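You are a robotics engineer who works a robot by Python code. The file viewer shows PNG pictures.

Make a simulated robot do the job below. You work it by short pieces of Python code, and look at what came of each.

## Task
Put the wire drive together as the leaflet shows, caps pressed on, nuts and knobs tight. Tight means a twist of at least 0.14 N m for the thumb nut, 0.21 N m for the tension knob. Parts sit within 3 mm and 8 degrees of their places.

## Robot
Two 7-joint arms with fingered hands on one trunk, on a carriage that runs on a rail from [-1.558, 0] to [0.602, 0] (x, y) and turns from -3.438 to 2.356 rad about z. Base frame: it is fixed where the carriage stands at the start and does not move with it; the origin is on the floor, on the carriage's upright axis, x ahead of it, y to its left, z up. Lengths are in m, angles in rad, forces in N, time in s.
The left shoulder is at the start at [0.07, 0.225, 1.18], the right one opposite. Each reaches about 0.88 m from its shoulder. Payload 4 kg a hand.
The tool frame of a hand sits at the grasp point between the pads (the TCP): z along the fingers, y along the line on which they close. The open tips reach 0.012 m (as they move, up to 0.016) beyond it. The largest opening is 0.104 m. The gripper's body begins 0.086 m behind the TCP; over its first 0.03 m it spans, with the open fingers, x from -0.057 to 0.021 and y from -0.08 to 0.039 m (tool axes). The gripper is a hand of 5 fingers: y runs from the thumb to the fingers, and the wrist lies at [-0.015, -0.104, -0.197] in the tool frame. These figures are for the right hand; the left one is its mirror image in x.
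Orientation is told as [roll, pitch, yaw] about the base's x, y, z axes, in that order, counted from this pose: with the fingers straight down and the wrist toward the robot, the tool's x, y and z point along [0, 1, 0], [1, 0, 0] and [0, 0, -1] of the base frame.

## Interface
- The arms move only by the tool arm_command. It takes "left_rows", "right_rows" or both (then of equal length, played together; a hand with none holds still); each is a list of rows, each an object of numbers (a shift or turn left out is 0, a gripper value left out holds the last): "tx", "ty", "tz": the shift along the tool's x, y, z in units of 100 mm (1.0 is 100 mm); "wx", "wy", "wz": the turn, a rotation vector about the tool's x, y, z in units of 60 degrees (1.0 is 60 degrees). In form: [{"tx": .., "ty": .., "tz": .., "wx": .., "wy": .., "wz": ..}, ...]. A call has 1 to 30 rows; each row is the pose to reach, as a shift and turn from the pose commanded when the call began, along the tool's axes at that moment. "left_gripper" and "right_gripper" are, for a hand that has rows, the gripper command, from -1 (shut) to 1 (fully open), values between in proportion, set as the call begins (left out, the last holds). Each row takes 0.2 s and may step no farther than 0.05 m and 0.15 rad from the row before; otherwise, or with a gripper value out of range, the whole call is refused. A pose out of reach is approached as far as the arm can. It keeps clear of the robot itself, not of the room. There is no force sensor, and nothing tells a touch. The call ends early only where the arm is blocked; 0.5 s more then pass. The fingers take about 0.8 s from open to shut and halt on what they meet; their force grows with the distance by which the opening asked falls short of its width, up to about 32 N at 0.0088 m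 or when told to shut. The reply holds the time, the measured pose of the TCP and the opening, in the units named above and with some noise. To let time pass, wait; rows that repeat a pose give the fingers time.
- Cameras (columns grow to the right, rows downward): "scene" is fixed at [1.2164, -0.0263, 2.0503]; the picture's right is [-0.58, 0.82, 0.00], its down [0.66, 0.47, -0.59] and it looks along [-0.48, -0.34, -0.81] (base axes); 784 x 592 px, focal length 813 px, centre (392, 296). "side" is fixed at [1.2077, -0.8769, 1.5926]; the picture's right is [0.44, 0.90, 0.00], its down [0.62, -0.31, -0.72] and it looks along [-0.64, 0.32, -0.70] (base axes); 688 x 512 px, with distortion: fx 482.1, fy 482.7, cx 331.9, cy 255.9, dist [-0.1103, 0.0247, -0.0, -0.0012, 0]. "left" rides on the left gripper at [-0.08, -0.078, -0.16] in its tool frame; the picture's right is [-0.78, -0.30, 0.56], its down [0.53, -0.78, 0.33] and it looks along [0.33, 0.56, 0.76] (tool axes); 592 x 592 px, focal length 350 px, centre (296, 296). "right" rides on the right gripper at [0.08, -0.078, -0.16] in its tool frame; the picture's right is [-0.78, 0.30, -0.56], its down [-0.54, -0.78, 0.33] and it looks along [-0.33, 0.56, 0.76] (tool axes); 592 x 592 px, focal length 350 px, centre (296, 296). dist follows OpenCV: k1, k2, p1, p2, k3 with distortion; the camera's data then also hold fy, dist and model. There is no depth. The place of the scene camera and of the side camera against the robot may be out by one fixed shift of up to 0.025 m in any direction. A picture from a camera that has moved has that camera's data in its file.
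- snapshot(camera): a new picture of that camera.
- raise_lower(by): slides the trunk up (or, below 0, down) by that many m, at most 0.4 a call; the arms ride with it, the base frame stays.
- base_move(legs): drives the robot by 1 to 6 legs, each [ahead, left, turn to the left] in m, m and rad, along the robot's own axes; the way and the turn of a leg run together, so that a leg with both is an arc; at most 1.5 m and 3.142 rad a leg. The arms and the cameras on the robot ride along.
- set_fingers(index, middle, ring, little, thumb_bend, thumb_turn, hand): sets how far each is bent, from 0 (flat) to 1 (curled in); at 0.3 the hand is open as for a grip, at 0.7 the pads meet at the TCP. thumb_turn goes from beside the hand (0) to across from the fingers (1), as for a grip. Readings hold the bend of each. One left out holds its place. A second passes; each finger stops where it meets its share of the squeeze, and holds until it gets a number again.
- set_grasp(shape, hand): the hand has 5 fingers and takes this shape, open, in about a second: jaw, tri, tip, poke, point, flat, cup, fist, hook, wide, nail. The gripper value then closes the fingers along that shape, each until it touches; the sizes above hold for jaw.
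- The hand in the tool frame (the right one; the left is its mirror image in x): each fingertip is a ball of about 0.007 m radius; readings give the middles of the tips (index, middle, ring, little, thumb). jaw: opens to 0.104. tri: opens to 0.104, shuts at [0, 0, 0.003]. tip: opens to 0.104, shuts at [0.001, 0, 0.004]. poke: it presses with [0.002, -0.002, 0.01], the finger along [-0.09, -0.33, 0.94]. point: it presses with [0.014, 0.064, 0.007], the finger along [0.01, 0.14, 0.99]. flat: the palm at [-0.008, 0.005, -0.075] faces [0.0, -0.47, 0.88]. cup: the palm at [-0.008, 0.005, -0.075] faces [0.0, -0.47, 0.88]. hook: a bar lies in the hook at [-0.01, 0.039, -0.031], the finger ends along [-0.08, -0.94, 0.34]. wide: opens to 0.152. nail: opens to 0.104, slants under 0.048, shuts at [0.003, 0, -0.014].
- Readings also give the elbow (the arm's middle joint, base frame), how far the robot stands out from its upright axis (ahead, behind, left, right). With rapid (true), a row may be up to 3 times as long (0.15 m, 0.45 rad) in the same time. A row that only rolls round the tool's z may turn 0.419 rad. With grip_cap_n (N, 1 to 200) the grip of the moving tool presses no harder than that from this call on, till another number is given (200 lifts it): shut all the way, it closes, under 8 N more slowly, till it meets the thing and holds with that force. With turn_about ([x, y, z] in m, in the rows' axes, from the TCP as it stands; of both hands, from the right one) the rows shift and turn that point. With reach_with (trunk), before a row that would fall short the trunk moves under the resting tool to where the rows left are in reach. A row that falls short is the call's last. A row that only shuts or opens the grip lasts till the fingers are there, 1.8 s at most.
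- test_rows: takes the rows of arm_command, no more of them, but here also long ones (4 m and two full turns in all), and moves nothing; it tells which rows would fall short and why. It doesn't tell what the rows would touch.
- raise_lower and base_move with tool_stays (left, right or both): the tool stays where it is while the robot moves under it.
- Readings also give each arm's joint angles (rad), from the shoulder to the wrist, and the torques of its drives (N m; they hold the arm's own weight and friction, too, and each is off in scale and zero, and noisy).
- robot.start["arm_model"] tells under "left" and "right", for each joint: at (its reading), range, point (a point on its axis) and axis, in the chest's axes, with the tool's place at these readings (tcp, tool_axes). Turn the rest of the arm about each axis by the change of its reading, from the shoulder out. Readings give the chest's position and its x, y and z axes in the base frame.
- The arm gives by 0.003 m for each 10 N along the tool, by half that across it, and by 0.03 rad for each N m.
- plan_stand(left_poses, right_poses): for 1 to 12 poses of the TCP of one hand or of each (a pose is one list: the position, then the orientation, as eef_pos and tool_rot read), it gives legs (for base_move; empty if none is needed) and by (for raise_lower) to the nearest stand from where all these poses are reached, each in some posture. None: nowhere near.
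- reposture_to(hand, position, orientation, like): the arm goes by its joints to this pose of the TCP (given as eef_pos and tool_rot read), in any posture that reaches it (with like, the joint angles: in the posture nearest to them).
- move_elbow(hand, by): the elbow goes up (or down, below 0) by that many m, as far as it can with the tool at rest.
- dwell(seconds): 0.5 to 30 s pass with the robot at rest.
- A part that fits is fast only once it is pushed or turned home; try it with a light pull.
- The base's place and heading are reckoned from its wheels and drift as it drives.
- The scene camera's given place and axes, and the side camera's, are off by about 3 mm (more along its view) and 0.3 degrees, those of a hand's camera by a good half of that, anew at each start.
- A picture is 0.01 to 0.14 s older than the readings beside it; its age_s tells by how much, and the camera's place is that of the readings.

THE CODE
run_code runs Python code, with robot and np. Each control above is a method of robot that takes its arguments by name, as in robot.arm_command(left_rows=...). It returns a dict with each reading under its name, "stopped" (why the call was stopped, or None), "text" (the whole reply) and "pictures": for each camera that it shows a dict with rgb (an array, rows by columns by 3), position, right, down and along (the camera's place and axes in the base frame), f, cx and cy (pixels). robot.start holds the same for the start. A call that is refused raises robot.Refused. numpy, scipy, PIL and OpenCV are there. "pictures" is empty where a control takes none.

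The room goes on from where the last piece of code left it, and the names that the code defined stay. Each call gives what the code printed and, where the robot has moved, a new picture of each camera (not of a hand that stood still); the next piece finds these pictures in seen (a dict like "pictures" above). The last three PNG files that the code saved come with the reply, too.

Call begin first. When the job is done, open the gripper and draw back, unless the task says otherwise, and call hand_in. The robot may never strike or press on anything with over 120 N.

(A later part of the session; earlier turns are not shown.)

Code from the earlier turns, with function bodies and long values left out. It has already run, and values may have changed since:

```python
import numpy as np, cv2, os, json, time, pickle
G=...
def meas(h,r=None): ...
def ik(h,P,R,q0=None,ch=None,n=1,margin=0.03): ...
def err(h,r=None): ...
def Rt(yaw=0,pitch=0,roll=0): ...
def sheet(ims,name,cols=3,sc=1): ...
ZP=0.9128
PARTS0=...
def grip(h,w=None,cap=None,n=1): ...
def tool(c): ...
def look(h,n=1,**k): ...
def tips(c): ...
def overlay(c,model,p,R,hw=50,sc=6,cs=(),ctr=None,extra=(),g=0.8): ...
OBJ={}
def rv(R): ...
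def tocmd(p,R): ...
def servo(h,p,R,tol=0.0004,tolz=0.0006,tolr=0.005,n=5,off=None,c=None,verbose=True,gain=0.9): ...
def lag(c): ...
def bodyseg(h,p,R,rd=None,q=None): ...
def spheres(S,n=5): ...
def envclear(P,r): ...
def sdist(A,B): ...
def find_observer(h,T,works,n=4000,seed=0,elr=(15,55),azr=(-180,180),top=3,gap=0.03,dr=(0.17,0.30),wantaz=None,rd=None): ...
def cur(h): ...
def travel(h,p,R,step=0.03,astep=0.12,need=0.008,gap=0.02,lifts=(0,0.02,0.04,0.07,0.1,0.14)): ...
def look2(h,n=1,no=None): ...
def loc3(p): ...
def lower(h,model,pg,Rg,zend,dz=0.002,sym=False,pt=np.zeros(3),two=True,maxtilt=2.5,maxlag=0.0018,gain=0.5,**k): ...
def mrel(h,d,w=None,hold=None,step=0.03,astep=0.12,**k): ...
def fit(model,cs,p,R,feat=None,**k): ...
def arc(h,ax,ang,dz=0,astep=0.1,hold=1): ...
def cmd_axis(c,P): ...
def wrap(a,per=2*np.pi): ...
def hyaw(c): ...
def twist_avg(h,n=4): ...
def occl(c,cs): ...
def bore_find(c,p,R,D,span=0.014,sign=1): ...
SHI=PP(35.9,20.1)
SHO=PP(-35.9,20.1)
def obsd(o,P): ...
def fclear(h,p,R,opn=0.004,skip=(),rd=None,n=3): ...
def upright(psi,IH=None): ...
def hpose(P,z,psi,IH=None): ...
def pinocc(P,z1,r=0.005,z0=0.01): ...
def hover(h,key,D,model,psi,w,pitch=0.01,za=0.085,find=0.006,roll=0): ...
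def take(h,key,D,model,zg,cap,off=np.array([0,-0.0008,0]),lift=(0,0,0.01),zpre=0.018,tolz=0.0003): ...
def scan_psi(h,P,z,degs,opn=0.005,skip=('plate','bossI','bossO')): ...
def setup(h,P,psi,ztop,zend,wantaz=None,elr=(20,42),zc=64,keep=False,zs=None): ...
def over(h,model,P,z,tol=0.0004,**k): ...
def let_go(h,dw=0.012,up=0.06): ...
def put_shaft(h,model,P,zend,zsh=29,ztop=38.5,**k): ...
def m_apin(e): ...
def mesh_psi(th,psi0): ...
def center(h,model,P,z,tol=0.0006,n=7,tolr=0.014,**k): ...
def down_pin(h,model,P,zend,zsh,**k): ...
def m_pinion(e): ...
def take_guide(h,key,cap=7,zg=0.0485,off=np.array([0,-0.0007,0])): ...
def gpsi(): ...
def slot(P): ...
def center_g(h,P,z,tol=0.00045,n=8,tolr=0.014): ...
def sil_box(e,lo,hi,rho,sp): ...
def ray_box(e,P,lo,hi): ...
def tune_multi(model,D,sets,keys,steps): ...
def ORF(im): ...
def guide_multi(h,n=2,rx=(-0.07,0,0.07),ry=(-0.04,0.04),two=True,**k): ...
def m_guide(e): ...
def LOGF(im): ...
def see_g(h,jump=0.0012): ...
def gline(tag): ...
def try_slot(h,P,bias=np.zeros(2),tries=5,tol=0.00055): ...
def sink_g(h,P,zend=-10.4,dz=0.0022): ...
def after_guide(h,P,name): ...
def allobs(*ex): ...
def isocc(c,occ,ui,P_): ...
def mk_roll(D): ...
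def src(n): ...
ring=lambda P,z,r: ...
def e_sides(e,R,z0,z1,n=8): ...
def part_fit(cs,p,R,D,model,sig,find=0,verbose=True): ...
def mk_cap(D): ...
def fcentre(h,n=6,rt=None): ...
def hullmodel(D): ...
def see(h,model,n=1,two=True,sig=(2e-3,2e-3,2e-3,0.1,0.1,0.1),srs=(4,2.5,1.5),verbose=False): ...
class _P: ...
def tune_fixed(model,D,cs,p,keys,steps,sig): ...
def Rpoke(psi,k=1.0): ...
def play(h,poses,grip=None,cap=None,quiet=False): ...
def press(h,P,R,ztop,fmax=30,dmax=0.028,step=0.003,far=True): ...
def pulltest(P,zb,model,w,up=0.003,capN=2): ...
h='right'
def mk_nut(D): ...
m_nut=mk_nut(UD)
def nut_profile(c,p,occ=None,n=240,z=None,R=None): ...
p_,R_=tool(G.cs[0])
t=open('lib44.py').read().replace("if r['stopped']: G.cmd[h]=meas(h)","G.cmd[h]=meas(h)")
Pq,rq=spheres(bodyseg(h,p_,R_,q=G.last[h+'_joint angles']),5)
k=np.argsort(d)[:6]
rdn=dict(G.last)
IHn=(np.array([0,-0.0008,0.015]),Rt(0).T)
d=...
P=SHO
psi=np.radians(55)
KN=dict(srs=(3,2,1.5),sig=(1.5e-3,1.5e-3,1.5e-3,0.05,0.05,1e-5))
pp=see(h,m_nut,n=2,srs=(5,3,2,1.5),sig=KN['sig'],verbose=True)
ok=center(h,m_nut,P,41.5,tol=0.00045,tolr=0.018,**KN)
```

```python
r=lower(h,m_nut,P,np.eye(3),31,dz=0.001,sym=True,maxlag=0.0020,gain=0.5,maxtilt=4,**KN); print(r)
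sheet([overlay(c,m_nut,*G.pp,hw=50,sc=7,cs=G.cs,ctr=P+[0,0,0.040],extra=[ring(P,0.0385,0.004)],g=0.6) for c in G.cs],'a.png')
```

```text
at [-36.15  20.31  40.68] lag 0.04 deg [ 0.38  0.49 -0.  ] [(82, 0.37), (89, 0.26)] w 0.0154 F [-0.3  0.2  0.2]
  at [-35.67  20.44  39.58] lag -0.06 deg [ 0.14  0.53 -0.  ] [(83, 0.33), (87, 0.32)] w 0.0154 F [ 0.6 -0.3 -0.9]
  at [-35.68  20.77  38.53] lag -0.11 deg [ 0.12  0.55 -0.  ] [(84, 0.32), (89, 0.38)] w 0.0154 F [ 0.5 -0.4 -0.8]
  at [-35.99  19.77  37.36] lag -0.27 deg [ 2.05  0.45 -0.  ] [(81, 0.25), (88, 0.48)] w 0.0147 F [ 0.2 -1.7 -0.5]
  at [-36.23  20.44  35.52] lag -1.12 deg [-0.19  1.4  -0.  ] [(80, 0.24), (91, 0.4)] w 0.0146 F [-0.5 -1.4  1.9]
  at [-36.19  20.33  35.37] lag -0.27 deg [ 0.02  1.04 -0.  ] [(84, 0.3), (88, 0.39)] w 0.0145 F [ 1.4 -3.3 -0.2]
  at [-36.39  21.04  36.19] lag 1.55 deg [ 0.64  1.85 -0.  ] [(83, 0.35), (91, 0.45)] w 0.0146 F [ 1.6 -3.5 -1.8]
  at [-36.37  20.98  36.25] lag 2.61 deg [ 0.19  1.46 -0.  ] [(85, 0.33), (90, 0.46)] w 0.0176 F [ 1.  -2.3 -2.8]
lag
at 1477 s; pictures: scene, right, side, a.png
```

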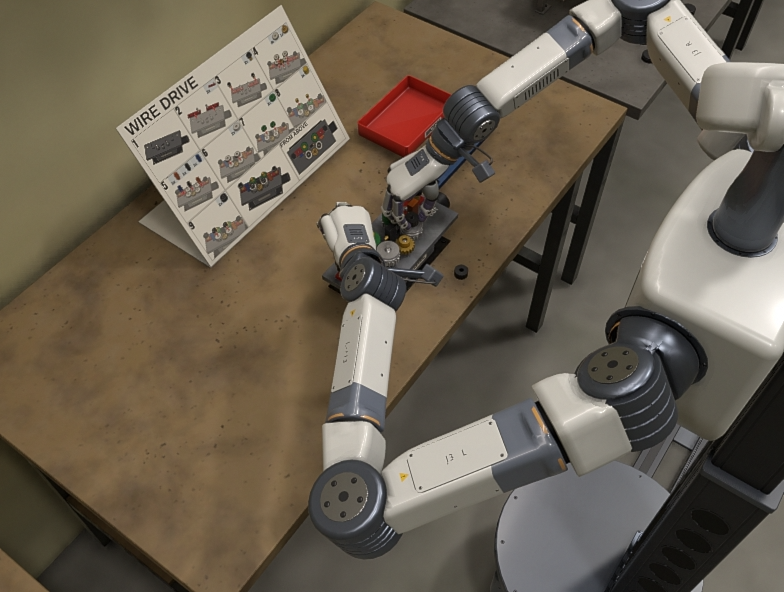

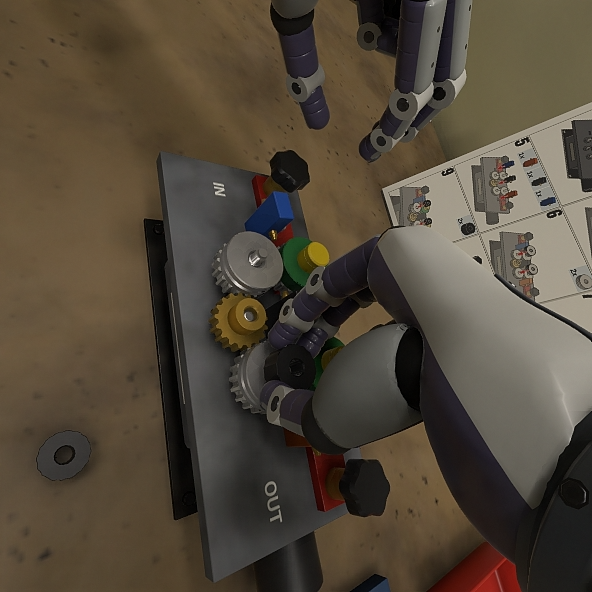

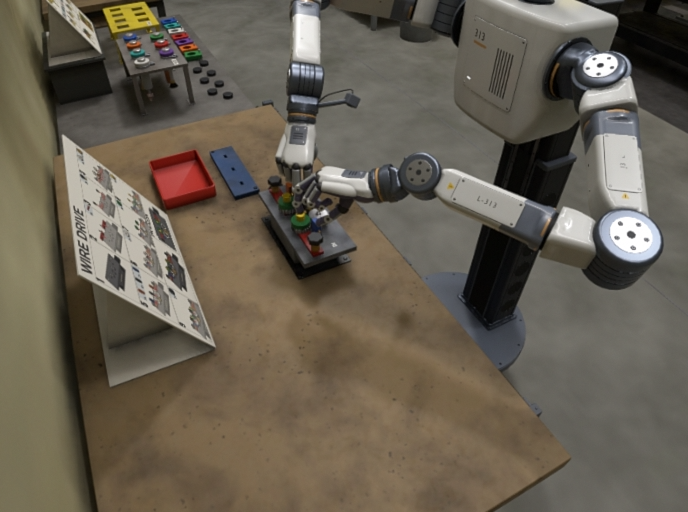

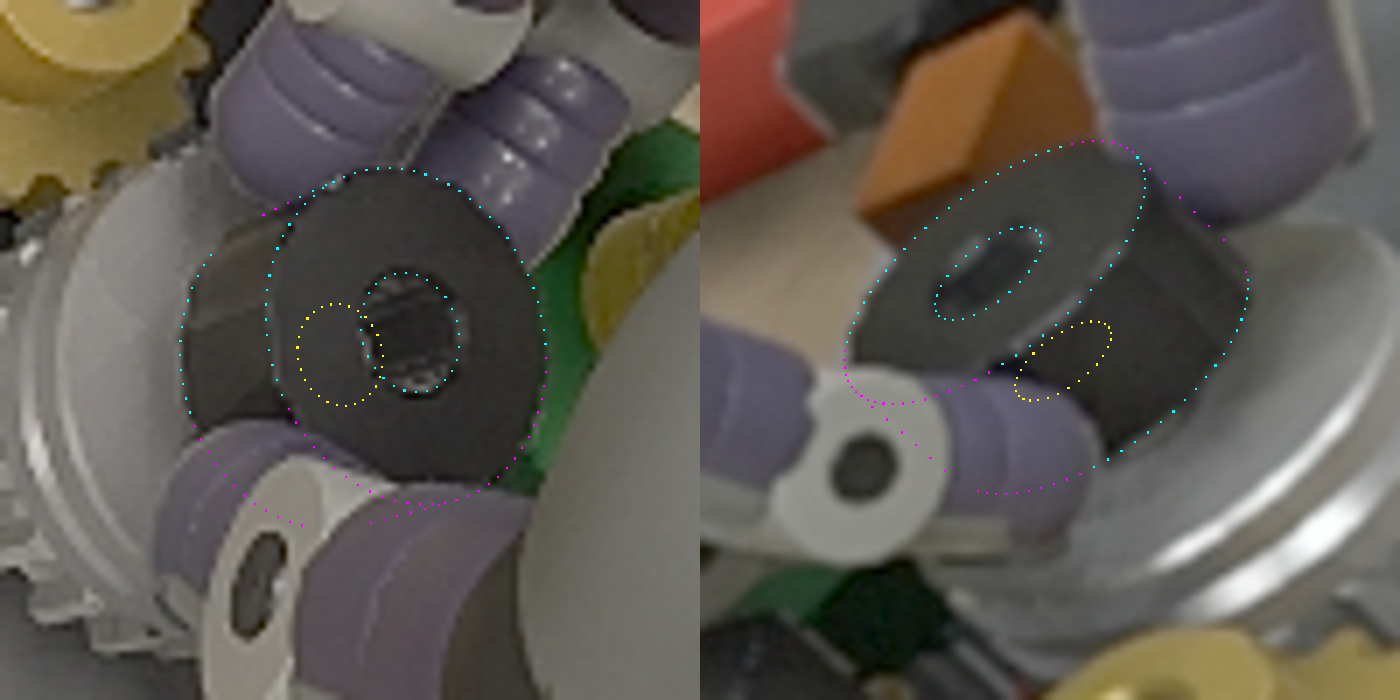

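```python
c=G.cs[0]; pa=PARTS0['nutA']; G.occO=[]
pa_=fit(m_nut,[c],pa,np.eye(3),sig=(3e-3,3e-3,1e-5,1e-5,1e-5,1e-5),srs=(5,3,2,1.5)); OBJ['nutA']=pa_
G.occO=allobs('shaftO','gSO','rSO')
def harm(a,dr,ok,w,k):
    A=np.c_[np.ones_like(a),np.cos(a),np.sin(a),np.cos(2*a),np.sin(2*a),np.cos(k*a),np.sin(k*a)][ok]*w[ok,None]; y=(np.clip(dr,-0.6,0.6)*w)[ok]
    x=np.linalg.lstsq(np.r_[A,0.5*np.eye(7)],np.r_[y,np.zeros(7)],rcond=None)[0]; return np.hypot(*x[-2:]),np.arctan2(x[-1],x[-2])/k
pr=nut_profile(c,pa_[0]); print(sorted([(round(harm(*pr,k)[0],3),k) for k in range(6,40)])[::-1][:5])
im1=overlay(c,None,pa_[0],np.eye(3),hw=35,sc=10,g=0.6,ctr=pa_[0]+[0,0,0.012])
open('lib46.py','w').write('''
def nfit(cs,P,K):
    pp=fit(m_nut,cs,np.array([P[0],P[1],K['z']]),np.eye(3),sig=(2e-4,2e-4,2e-3,0.02,0.02,1e-5),srs=(3,2,1.5),verbose=False); G.pp=pp; G.cs=cs
    return pp
def nread(h,P,K,n=3,tag=''):
    cs=list(look2(h,2)); pp=nfit(cs,P,K); K['z']=pp[0][2]; tw,sd=twist_avg(h,n); l=lag(cs[0])
    pr=nut_profile(cs[0],pp[0],occl(cs[0],cs)); am,ph=harm(*pr,NK)
    print('  %s psi %.0f'%(tag,np.degrees(hyaw(cs[0]))),loc3(pp[0]),'tilt',np.degrees(rv(pp[1]))[:2].round(1),'ridge %.2f %.0f'%(am,np.degrees(ph)),'w',G.last[h+'_gripper_width'],'twist %.3f +- %.3f'%(tw,sd),'lag',(l[0]-K['l0'][0]).round(1),(l[1]-K['l0'][1]).round(0))
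    return tw
''');exec(open('lib46.py').read()); NK=16
K=dict(z=ZP+0.0353,l0=(np.zeros(3),np.zeros(3)),turn=0)
mrel(h,[0,0,0.001]); grip(h,None,cap=10)
nread(h,P,K,tag='start')
sheet([im1]+[overlay(c,m_nut,*G.pp,hw=50,sc=7,cs=G.cs,ctr=P+[0,0,0.040],g=0.6) for c in G.cs],'a.png')
```

```text
fit p [ 0.397  -0.4505  0.8507] rv deg [0. 0. 0.] n/med [(112, 0.35)]
[(np.float64(0.11), 15), (np.float64(0.109), 16), (np.float64(0.064), 17), (np.float64(0.056), 13), (np.float64(0.052), 6)]
  start psi 55 [-35.96  20.34  35.61] tilt [-0.1 -0.2] ridge 0.21 7 w 0.0159 twist -0.054 +- 0.002 lag [ 1.2 -4.1  1.9] [-2.  5. -1.]
at 1479 s; pictures: scene, side
```

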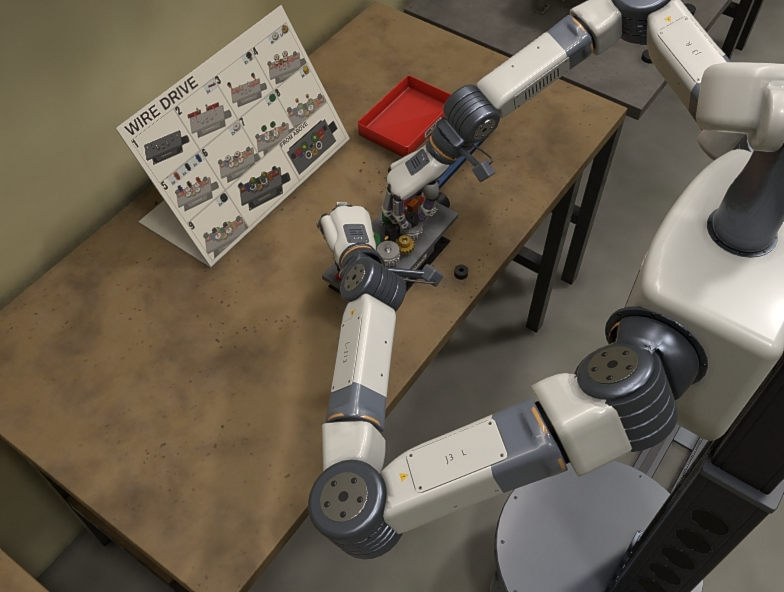

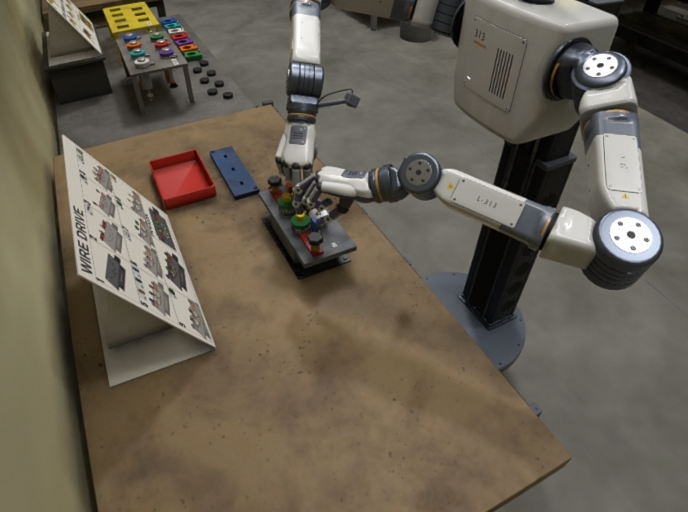

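```python
def sweeps(P,degs,z=0.048,pitch=0.1):
    out=[]
    for d in degs:
        R=Rt(np.radians(d),pitch); p=P+[0,0,z]; out.append((p,R))
    return out
A=spheres(bodyseg('left',*cur('left'),q=G.last['left_joint angles']),5)
for d,(p,R) in zip(range(60,-61,-15),sweeps(P,range(60,-61,-15))):
    e,q=ik('right',*tocmd(p,R))[0]; print(d,round(e,4),q.round(2),round(sdist(spheres(bodyseg('right',p,R,q=q),5),A),3))
T=[P+[0,0,0.03],P+[0,0,0.049],P+[0.013,0,0.04],P+[0,0.013,0.04],P+[0,-0.013,0.04]]
ob=find_observer('left',T,sweeps(P,(30,55,10,-10,-30,-45)),elr=(12,32),dr=(0.18,0.32),wantaz=10,top=3)
```

```text
60 0.0 [ 1.73  0.66 -2.    1.79  1.55 -0.48  0.1 ] 0.068
45 0.0 [ 1.68  0.68 -1.93  1.89  1.07 -0.63  0.73] 0.068
30 0.0 [ 1.62  0.65 -1.85  1.96  0.83 -0.87  1.11] 0.069
15 0.0 [ 1.62  0.58 -1.85  1.98  0.74 -1.1   1.43] 0.072
0 0.0 [ 1.67  0.48 -1.91  1.96  0.76 -1.29  1.72] 0.053
-15 0.0 [ 1.73  0.36 -1.97  1.91  0.87 -1.44  1.97] 0.041
-30 0.0 [ 1.8   0.23 -2.04  1.82  1.05 -1.52  2.2 ] 0.013
-45 0.0 [ 1.9   0.08 -2.17  1.7   1.3  -1.51  2.4 ] -0.006
-60 0.0 [ 1.9  -0.01 -2.2   1.56  1.49 -1.58  2.53] -0.01
obs score 2.30 dist 0.197 el 24 az 10 ang 59 blk 0.40 [499. 156.] [ 0.4877 -0.6683  0.9699] [ 1.04  0.57 -1.13  1.37  1.93 -0.56 -1.2 ]
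obs score 2.37 dist 0.189 el 18 az 4 ang 68 blk 0.40 [418. 128.] [ 0.4648 -0.6704  0.9592] [ 1.52  0.49 -1.95  1.24  0.05  0.49  0.88]
obs score 2.38 dist 0.206 el 25 az 7 ang 61 blk 0.40 [488. 104.] [ 0.4976 -0.6798  0.9807] [ 1.15  0.59 -1.25  1.37  1.95 -0.54 -1.31]
at 1479 s; pictures: none, as the robot has not moved
```

```python
pl,Rl=cur('left'); travel('left',pl+[0.025,0.0,0.0],Rl,step=0.015)
A=spheres(bodyseg('left',*cur('left'),q=G.last['left_joint angles']),5)
p,R=sweeps(P,[-27])[0]; q=ik('right',*tocmd(p,R))[0][1]; print(sdist(spheres(bodyseg('right',p,R,q=q),5),A))
c=look(h); G.ax=cmd_axis(c,P); K['l0']=lag(c)
for k in range(4):
    arc(h,G.ax,-np.radians(20),dz=-0.0001); K['turn']+=20; nread(h,P,K,n=2)
sheet([overlay(c,m_nut,*G.pp,hw=50,sc=7,cs=G.cs,ctr=P+[0,0,0.040],g=0.6) for c in G.cs],'b.png')
```

```text
0.032503753502874516
   psi 35 [-35.93  20.21  35.34] tilt [-0.6  0.1] ridge 0.23 -11 w 0.0161 twist -0.096 +- 0.019 lag [ 0.5 -0.1 -0.2] [ 2. -7. -2.]
   psi 15 [-35.92  20.16  35.2 ] tilt [-0.7  0.2] ridge 0.25 -9 w 0.0161 twist -0.060 +- 0.021 lag [ 0.6 -0.1  0.1] [ 2. -6. -3.]
   psi -5 [-35.87  20.1   35.2 ] tilt [-0.3 -0. ] ridge 0.19 -4 w 0.0162 twist -0.063 +- 0.015 lag [0.6 0.  0.1] [ 1. -0. -0.]
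   psi -25 [-35.9   20.11  35.08] tilt [-0.3 -0.2] ridge 0.17 -3 w 0.0162 twist -0.070 +- 0.007 lag [ 0.1 -0.   0. ] [ 7. -2. -1.]
at 1490 s; pictures: scene, right, left, side, b.png
```

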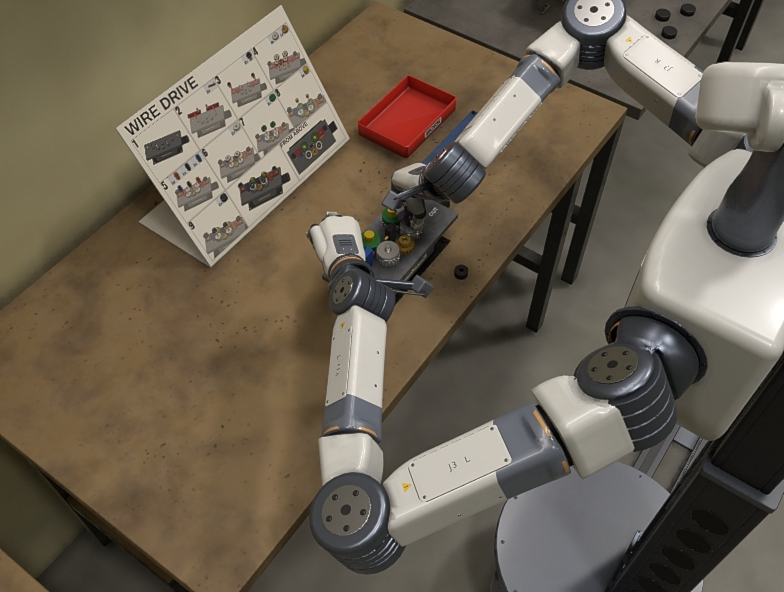

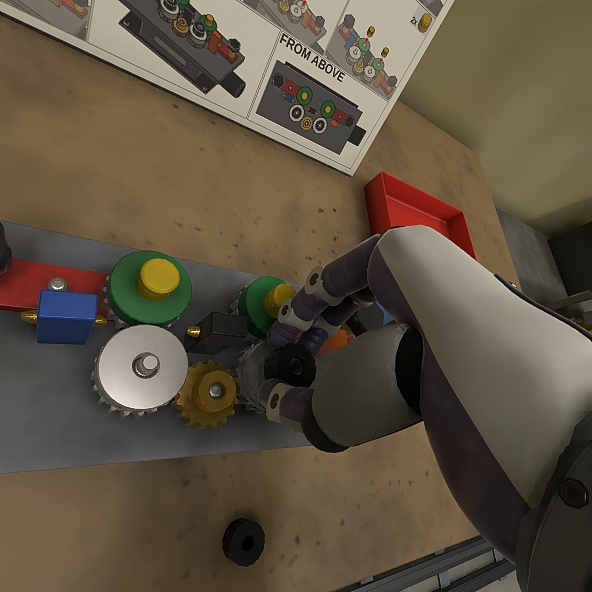

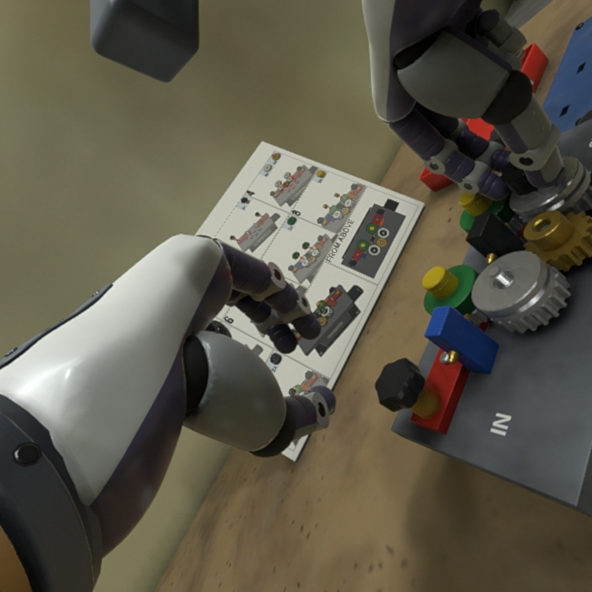

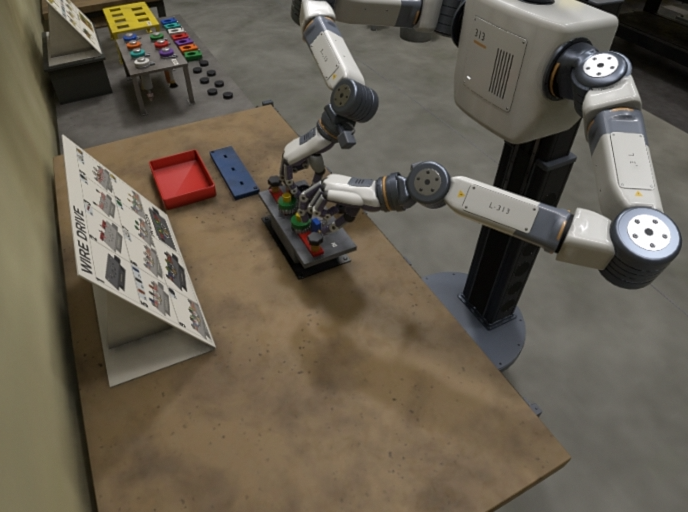

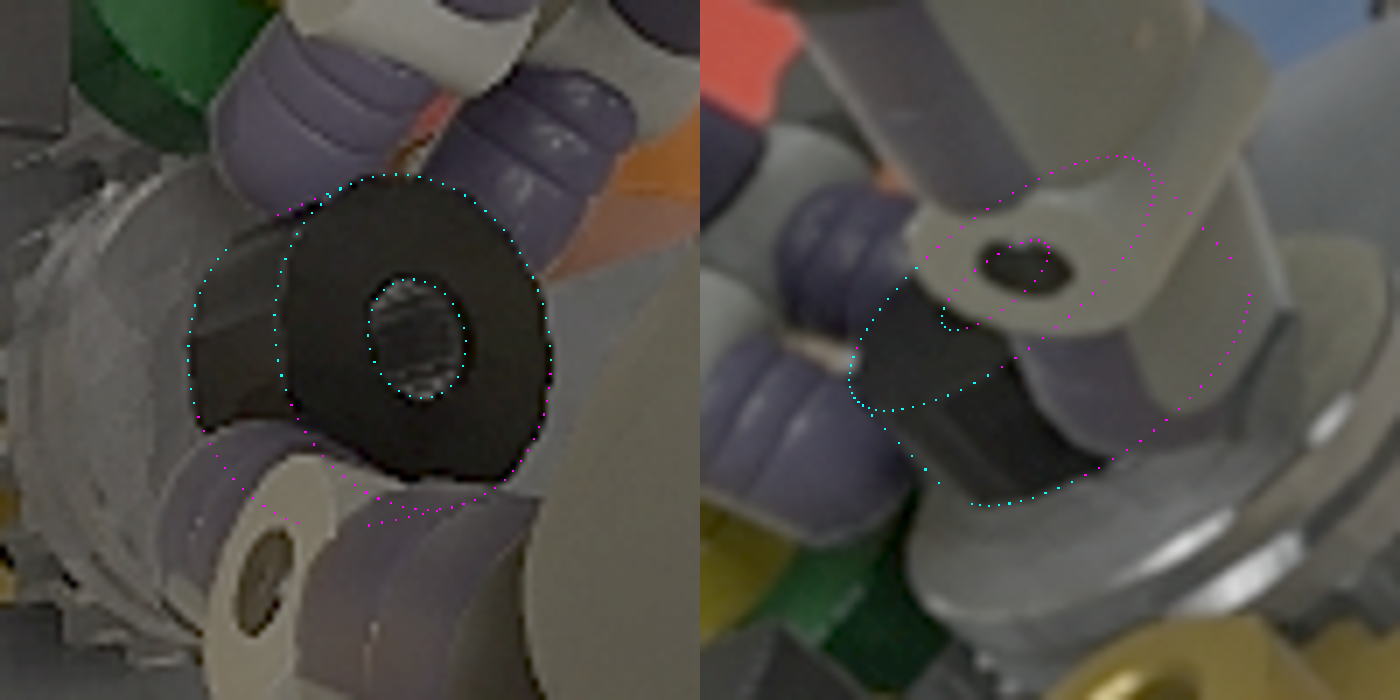

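```python
open('lib47.py','w').write('''
NOFF=np.array([0.0,-0.0006,0.0035])
def nregrip(h,P,K,psi0,cap,H=0.0113,pitch=0.08,wopen=0.0255,up=0.006,press=0.0005):
    grip(h,wopen); mrel(h,[0,0,up],step=0.004,hold=0); c=look(h); ax=cmd_axis(c,P); arc(h,ax,wrap(psi0-hyaw(c)),astep=0.14,hold=1)
    pg=np.array([P[0],P[1],K['z']+H]); Rg=Rt(psi0,pitch)
    c=servo(h,pg+[0,0,up],Rg,tol=0.0009,tolz=0.003,tolr=0.02,n=2,off=NOFF,verbose=False)
    pt,R_=tool(c); mrel(h,pg-(pt+R_@NOFF),step=0.004)
    c=servo(h,pg,Rg,tol=0.0007,tolz=0.0006,tolr=0.02,n=3,off=NOFF,verbose=False); G.ax=cmd_axis(c,P); K['l0']=lag(c)
    pt,R_=tool(c); e=(pt+R_@NOFF-pg)*1000
    grip(h,None,cap=cap); mrel(h,[0,0,-press],hold=2)
    return e
def nstroke(h,P,K,psi0,span,cap,nseg=2,twmax=0.12,n=2,**k):
    e=nregrip(h,P,K,np.radians(psi0),cap,**k); tw0=nread(h,P,K,n=n,tag='turn %d grip err %s\\n    '%(K['turn'],e.round(1)))
    for i in range(nseg):
        arc(h,G.ax,-np.radians(span/nseg),dz=-0.00125*span/nseg/360); K['turn']+=span/nseg; tw=nread(h,P,K,n=n,tag='  ')
        if tw>twmax or not G.ok: return True
    return False
''');exec(open('lib47.py').read())
for i in range(3):
    if nstroke(h,P,K,55,80,11,H=0.0108): break
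print((tips(G.cs[0])[[0,1,4],2]-K['z'])*1000)
sheet([overlay(c,m_nut,*G.pp,hw=60,sc=6,cs=G.cs,ctr=P+[0,0,0.040],g=0.6) for c in G.cs],'a.png')
```

```text
turn 80 grip err [-0.1  0.5 -0.4]
     psi 55 [-36.07  20.19  34.98] tilt [-0.1  0.3] ridge 0.09 -6 w 0.0202 twist -0.091 +- 0.006 lag [ 0.1 -0.1  0.9] [ 0.  0. -1.]
     psi 15 [-35.95  20.17  34.84] tilt [-0.5 -0. ] ridge 0.19 3 w 0.0195 twist -0.063 +- 0.006 lag [-0.   0.1  0.4] [-2. -2. -8.]
     psi -24 [-35.96  20.13  34.61] tilt [ 0.  -0.2] ridge 0.11 10 w 0.0201 twist -0.093 +- 0.023 lag [-0.3  0.4  0.5] [-1. -7.  4.]
  turn 160 grip err [-0.4 -0.3  0.6]
     psi 55 [-36.03  20.27  34.79] tilt [-0.6  0.1] ridge 0.17 9 w 0.0183 twist -0.062 +- 0.000 lag [ 0.6 -0.3 -0.6] [-0.  1.  1.]
     psi 15 [-35.97  20.15  34.52] tilt [-0.6  0.1] ridge 0.09 -7 w 0.0175 twist -0.081 +- 0.019 lag [ 0.3 -0.5 -0.6] [-4. -2.  5.]
     psi -25 [-35.94  20.14  34.38] tilt [-0.2  0. ] ridge 0.15 -2 w 0.0174 twist -0.069 +- 0.003 lag [-0.1  0.2 -0.4] [-4. -5. -3.]
  turn 240 grip err [ 0.5  0.2 -0.2]
     psi 55 [-35.99  20.19  34.44] tilt [-0.3  0.6] ridge 0.13 -5 w 0.0173 twist -0.057 +- 0.002 lag [ 0.3 -0.1 -0.1] [-1. -0.  1.]
     psi 15 [-35.87  20.09  34.3 ] tilt [-0.7  0.1] ridge 0.10 1 w 0.0179 twist -0.065 +- 0.012 lag [0.5 0.1 0.1] [-2. -5.  5.]
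     psi -25 [-35.92  20.11  34.27] tilt [-0.4 -0.2] ridge 0.09 8 w 0.0161 twist -0.042 +- 0.014 lag [-0.2  0.3  0.3] [-4. -7.  5.]
[10.5698 10.1125  9.5102]
at 1535 s; pictures: scene, right, side, a.png
```

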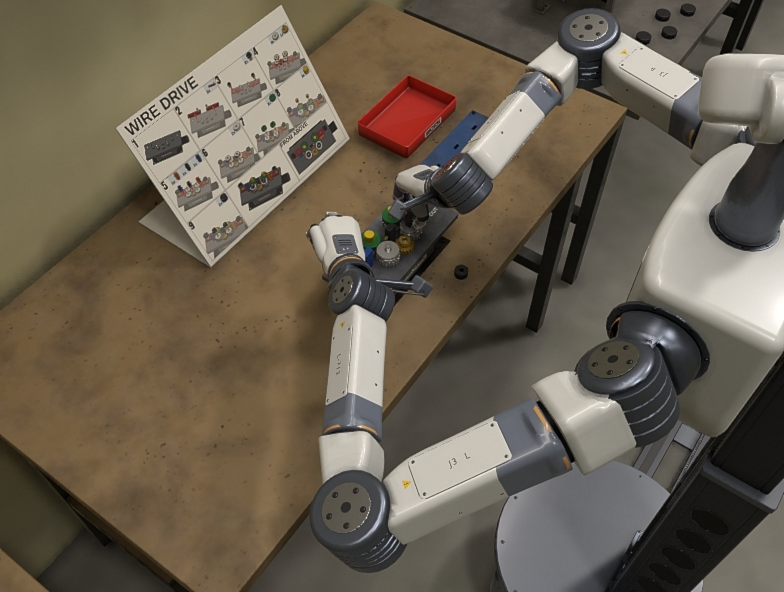

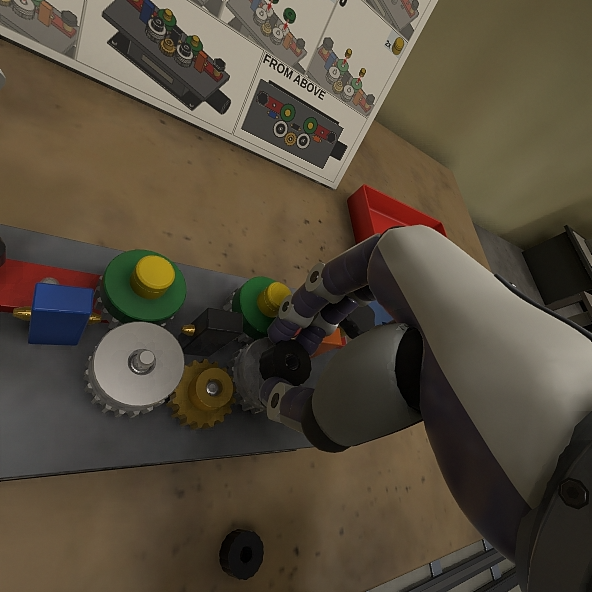

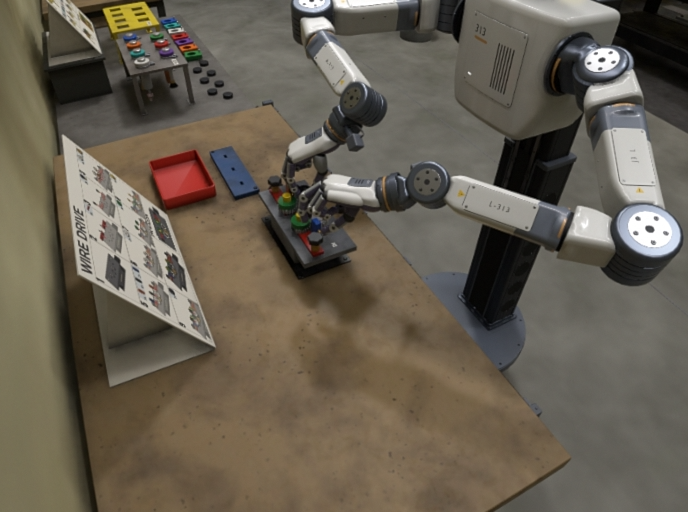

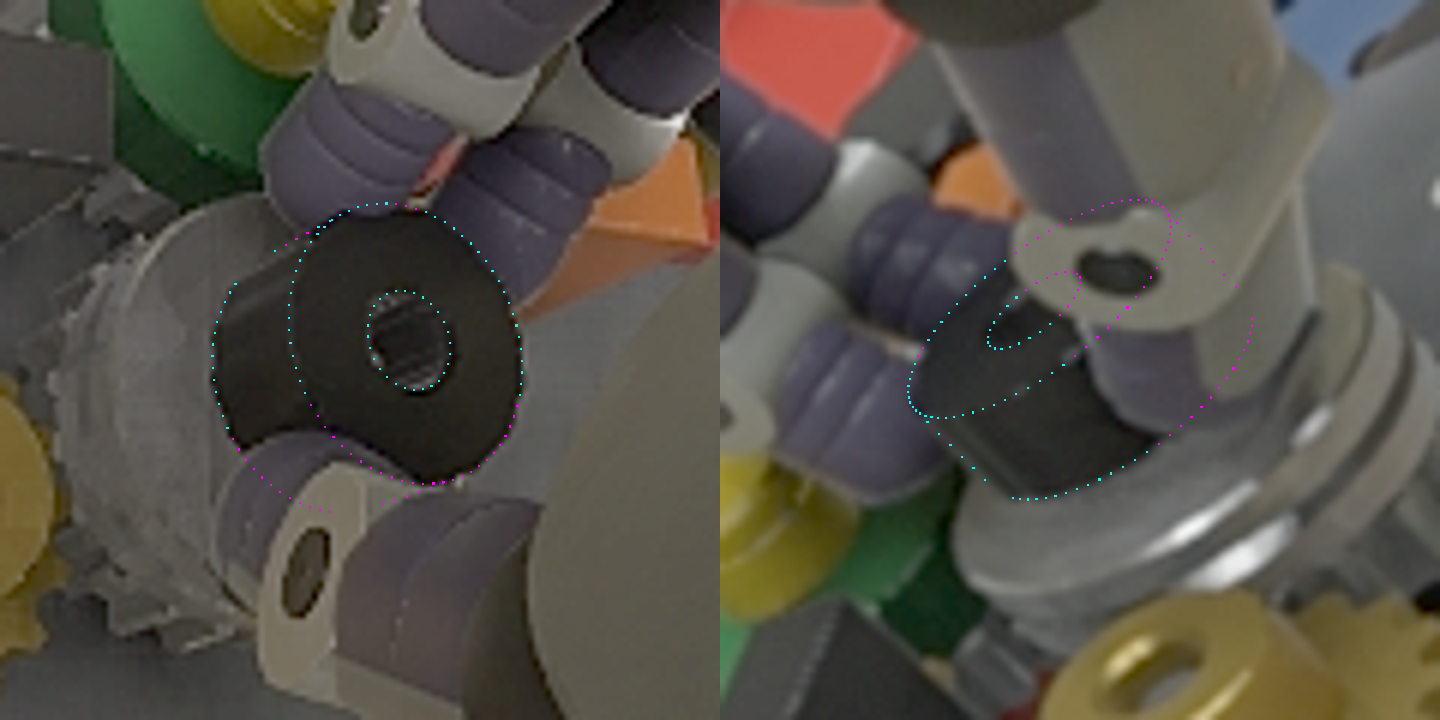

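```python
for i in range(8):
    if nstroke(h,P,K,55,80,11,H=0.0116,nseg=1,twmax=0.03): break
print((tips(G.cs[0])[[0,1,4],2]-K['z'])*1000, G.last['chest position'])
sheet([overlay(c,m_nut,*G.pp,hw=60,sc=6,cs=G.cs,ctr=P+[0,0,0.040],g=0.6) for c in G.cs],'a.png')
```

```text
turn 320 grip err [ 0.1  0.5 -0.2]
     psi 55 [-35.99  20.2   34.21] tilt [-0.4  0.4] ridge 0.07 3 w 0.0171 twist -0.084 +- 0.003 lag [-0.4  0.4 -0. ] [ 1.  1. -0.]
     psi -25 [-36.03  20.14  33.65] tilt [-0.  -0.5] ridge 0.13 -6 w 0.0161 twist -0.072 +- 0.028 lag [-0.2  1.   0.2] [-1. -4.  4.]
  turn 400 grip err [-0.3 -0.3 -0.2]
     psi 55 [-36.06  20.16  33.78] tilt [-0.2  0.2] ridge 0.12 -6 w 0.0176 twist -0.067 +- 0.013 lag [0.5 0.7 0.2] [0. 0. 1.]
     psi -24 [-35.96  20.13  33.58] tilt [ 0.1 -0.1] ridge 0.13 8 w 0.0174 twist -0.056 +- 0.013 lag [0.5 0.6 0.2] [-3. -9. 12.]
  turn 480 grip err [-0.3  0.1 -0.5]
     psi 55 [-36.02  20.22  33.6 ] tilt [-0.6  0.3] ridge 0.02 -0 w 0.0167 twist -0.096 +- 0.017 lag [0.1 0.2 0.3] [ 0.  0. -0.]
     psi -25 [-35.96  20.14  33.23] tilt [-0.4 -0.2] ridge 0.07 -2 w 0.0175 twist -0.060 +- 0.018 lag [0.2 0.5 0.1] [-7.  0.  4.]
  turn 560 grip err [ 0.2 -0.1 -0.1]
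     psi 55 [-35.96  20.24  33.28] tilt [-0.   0.4] ridge 0.15 -2 w 0.0178 twist -0.059 +- 0.009 lag [-0.1  0.8  0.2] [-0.  0.  1.]
     psi -25 [-35.83  20.13  33.04] tilt [-0.5 -0.3] ridge 0.13 6 w 0.0174 twist -0.042 +- 0.007 lag [0.3 1.  0.4] [-2. -4.  2.]
  turn 640 grip err [-0.1  0.6 -0.5]
     psi 55 [-35.98  20.15  33.09] tilt [-0.4  0.6] ridge 0.02 5 w 0.016 twist -0.082 +- 0.010 lag [0.1 0.8 0.2] [-1.  0. -0.]
     psi -25 [-35.97  20.1   32.74] tilt [ 0.1 -0.2] ridge 0.16 -8 w 0.0161 twist -0.047 +- 0.001 lag [0.5 0.7 0.6] [-2. -5.  1.]
  turn 720 grip err [ 0.7 -0.  -0.2]
     psi 55 [-36.05  20.2   32.78] tilt [-0.3  0.3] ridge 0.10 -3 w 0.0182 twist -0.108 +- 0.005 lag [-0.3  0.   0.1] [-0.  0. -1.]
     psi -25 [-35.94  20.15  32.51] tilt [-0.   0.1] ridge 0.08 6 w 0.0182 twist -0.079 +- 0.026 lag [-0.2  1.3  0. ] [-3.  4.  4.]
  turn 800 grip err [-0.6 -0.3  0. ]
     psi 55 [-36.01  20.18  32.51] tilt [-0.5  0.4] ridge 0.01 10 w 0.0179 twist -0.072 +- 0.000 lag [ 0.   0.1 -0. ] [-0. -0.  1.]
     psi -25 [-35.97  20.16  32.09] tilt [-0.3 -0.4] ridge 0.11 -7 w 0.0164 twist -0.085 +- 0.023 lag [-0.2  0.8 -0.2] [-5. -3. -1.]
  turn 880 grip err [-0.2  0.5  0. ]
     psi 55 [-36.03  20.22  32.22] tilt [-0.4  0.4] ridge 0.08 -8 w 0.0153 twist -0.071 +- 0.020 lag [0.3 0.6 0.2] [-1. -0. -0.]
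     psi -25 [-35.99  20.21  31.92] tilt [-0.8  0.1] ridge 0.19 5 w 0.0164 twist -0.026 +- 0.002 lag [1.2 0.7 0. ] [-4. -4.  2.]
[12.2222 11.1204 10.8754] [0.4632, -0.0002, 1.2272]
at 1647 s; pictures: scene, side, a.png
```

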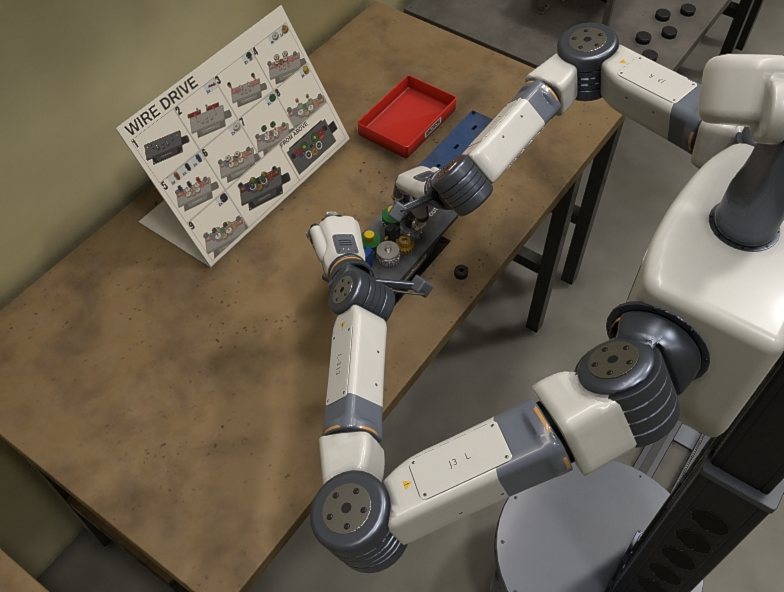

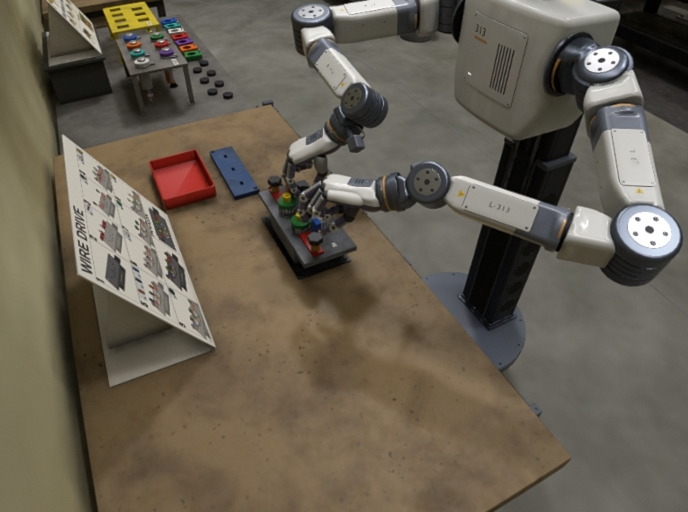

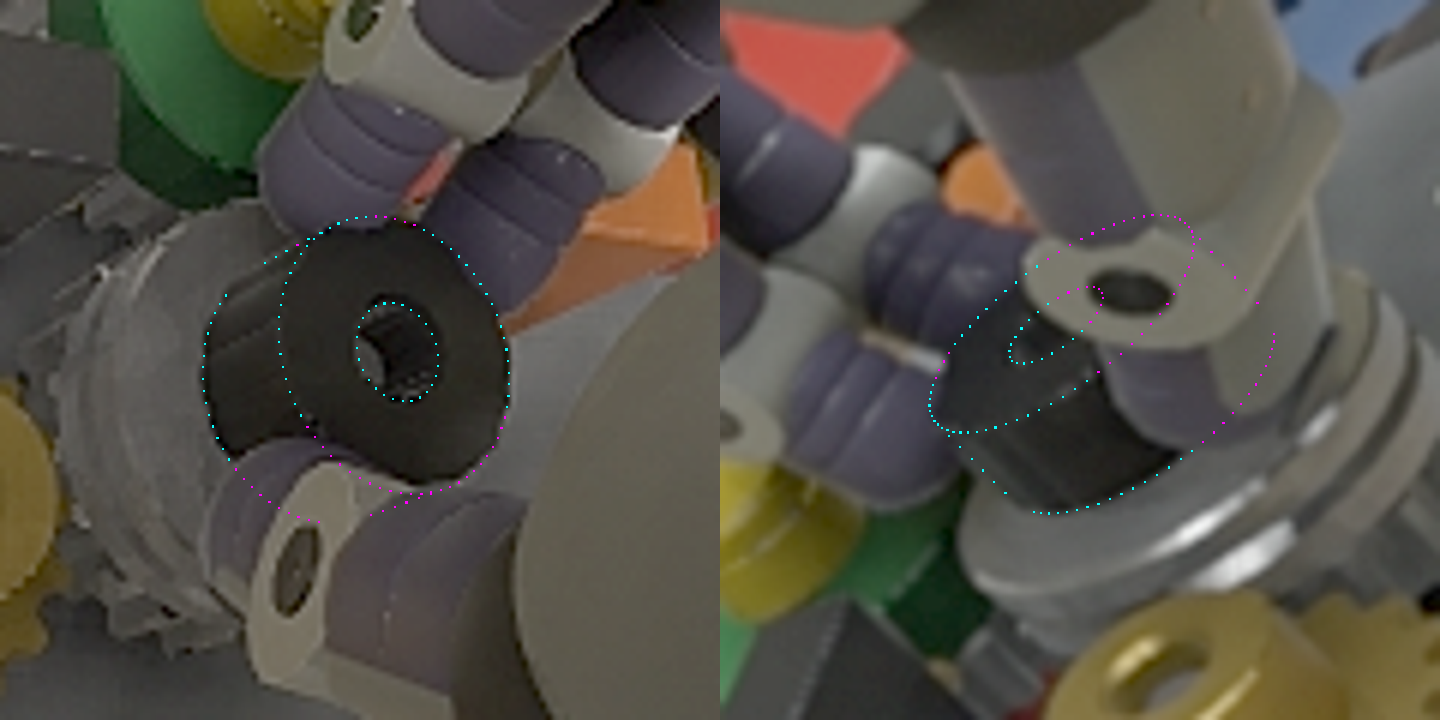

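```python
for z in (31,30):
    print(z,[(d,fclear(h,P+[0,0,z/1000+0.0116]-Rt(np.radians(d),0.08)@NOFF,Rt(np.radians(d),0.08),opn=0,skip=('plate','shaftO','rSO','rAO'),n=1)[0]) for d in (55,45,35,15,-15,-25)])
done=False
for i in range(5):
    if nstroke(h,P,K,55,80,11,H=0.0118,nseg=2,twmax=0.04): done=True; break
print(done,(tips(G.cs[0])[[0,1,4],2]-K['z'])*1000)
sheet([overlay(c,m_nut,*G.pp,hw=60,sc=6,cs=G.cs,ctr=P+[0,0,0.040],g=0.6) for c in G.cs],'a.png')
```

```text
31 [(55, ('black', 3.4)), (45, ('black', 1.4)), (35, ('black', 1.2)), (15, ('capO', 1.4)), (-15, ('capO', 2.7)), (-25, ('orange', 0.7))]
30 [(55, ('black', 2.5)), (45, ('black', 0.6)), (35, ('black', 0.6)), (15, ('capO', 0.7)), (-15, ('capO', 1.8)), (-25, ('orange', 0.2))]
  turn 960 grip err [ 0.2 -0.1 -0.1]
     psi 55 [-35.95  20.19  31.96] tilt [-0.2  0.6] ridge 0.06 2 w 0.017 twist -0.109 +- 0.008 lag [0.4 0.1 0.2] [ 1.  1. -0.]
     psi 15 [-35.91  20.15  31.81] tilt [-0.4  0.1] ridge 0.11 -11 w 0.017 twist -0.088 +- 0.017 lag [0.6 0.2 0.7] [ 1. -8. -6.]
     psi -25 [-35.96  20.19  31.51] tilt [-0.3 -0.9] ridge 0.13 -5 w 0.0175 twist -0.060 +- 0.004 lag [0.3 0.4 0.4] [-5. -2. -0.]
  turn 1040 grip err [ 0.3  0.4 -0. ]
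     psi 55 [-36.05  20.21  31.78] tilt [-0.5  0.4] ridge 0.18 11 w 0.0162 twist -0.078 +- 0.007 lag [-0.3  0.   0.5] [1. 0. 1.]
     psi 15 [-35.9   20.15  31.6 ] tilt [-0.5  0.2] ridge 0.11 -7 w 0.0156 twist -0.069 +- 0.007 lag [-0.2  0.1  0.8] [ 3. -6.  7.]
     psi -25 [-35.93  20.17  31.26] tilt [-0.  -0.3] ridge 0.09 -0 w 0.0171 twist -0.077 +- 0.029 lag [-0.1  0.7  0.6] [ 1. -1.  3.]
  turn 1120 grip err [-0.2  0.5  0.2]
     psi 55 [-35.99  20.22  31.44] tilt [-0.3  0.2] ridge 0.16 3 w 0.0162 twist -0.094 +- 0.025 lag [0.1 0.5 0.1] [-0.  0.  1.]
     psi 15 [-35.94  20.18  31.32] tilt [-0.4  0.3] ridge 0.13 9 w 0.0161 twist -0.050 +- 0.004 lag [0.8 0.2 0.2] [ 3.  3. -3.]
     psi -25 [-35.95  20.21  31.02] tilt [-0.3 -0.3] ridge 0.09 -9 w 0.0162 twist -0.045 +- 0.001 lag [0.8 0.2 0.1] [-3.  2.  6.]
  turn 1200 grip err [-0.3  0.3 -0.2]
     psi 55 [-36.02  20.29  31.25] tilt [-0.6  0.4] ridge 0.02 -9 w 0.015 twist -0.077 +- 0.007 lag [ 0.3  0.8 -0.6] [-0. -0. -0.]
     psi 15 [-35.91  20.19  31.06] tilt [-0.4  0.2] ridge 0.11 3 w 0.0165 twist -0.086 +- 0.013 lag [ 0.1  0.2 -0.1] [-2. -7.  5.]
     psi -25 [-35.97  20.16  30.76] tilt [-0.5  0. ] ridge 0.19 3 w 0.016 twist -0.038 +- 0.010 lag [0.2 0.9 0.1] [-0. -9. -4.]
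  turn 1280 grip err [0.4 0.2 0.2]
     psi 55 [-35.94  20.21  30.83] tilt [-0.3  0.2] ridge 0.08 2 w 0.0169 twist -0.070 +- 0.004 lag [ 0.  -0.1  0.2] [0. 0. 0.]
     psi 15 [-35.91  20.18  30.75] tilt [-0.4  0.1] ridge 0.15 -10 w 0.0176 twist -0.077 +- 0.015 lag [0.1 0.2 0.4] [-1. -5. -1.]
     psi -25 [-35.94  20.15  30.47] tilt [-0.3  0.1] ridge 0.08 11 w 0.0183 twist -0.071 +- 0.015 lag [0.  0.5 0.1] [ 4. -4. -4.]
False [12.4735 13.8204  9.9557]
at 1722 s; pictures: scene, side, a.png
```

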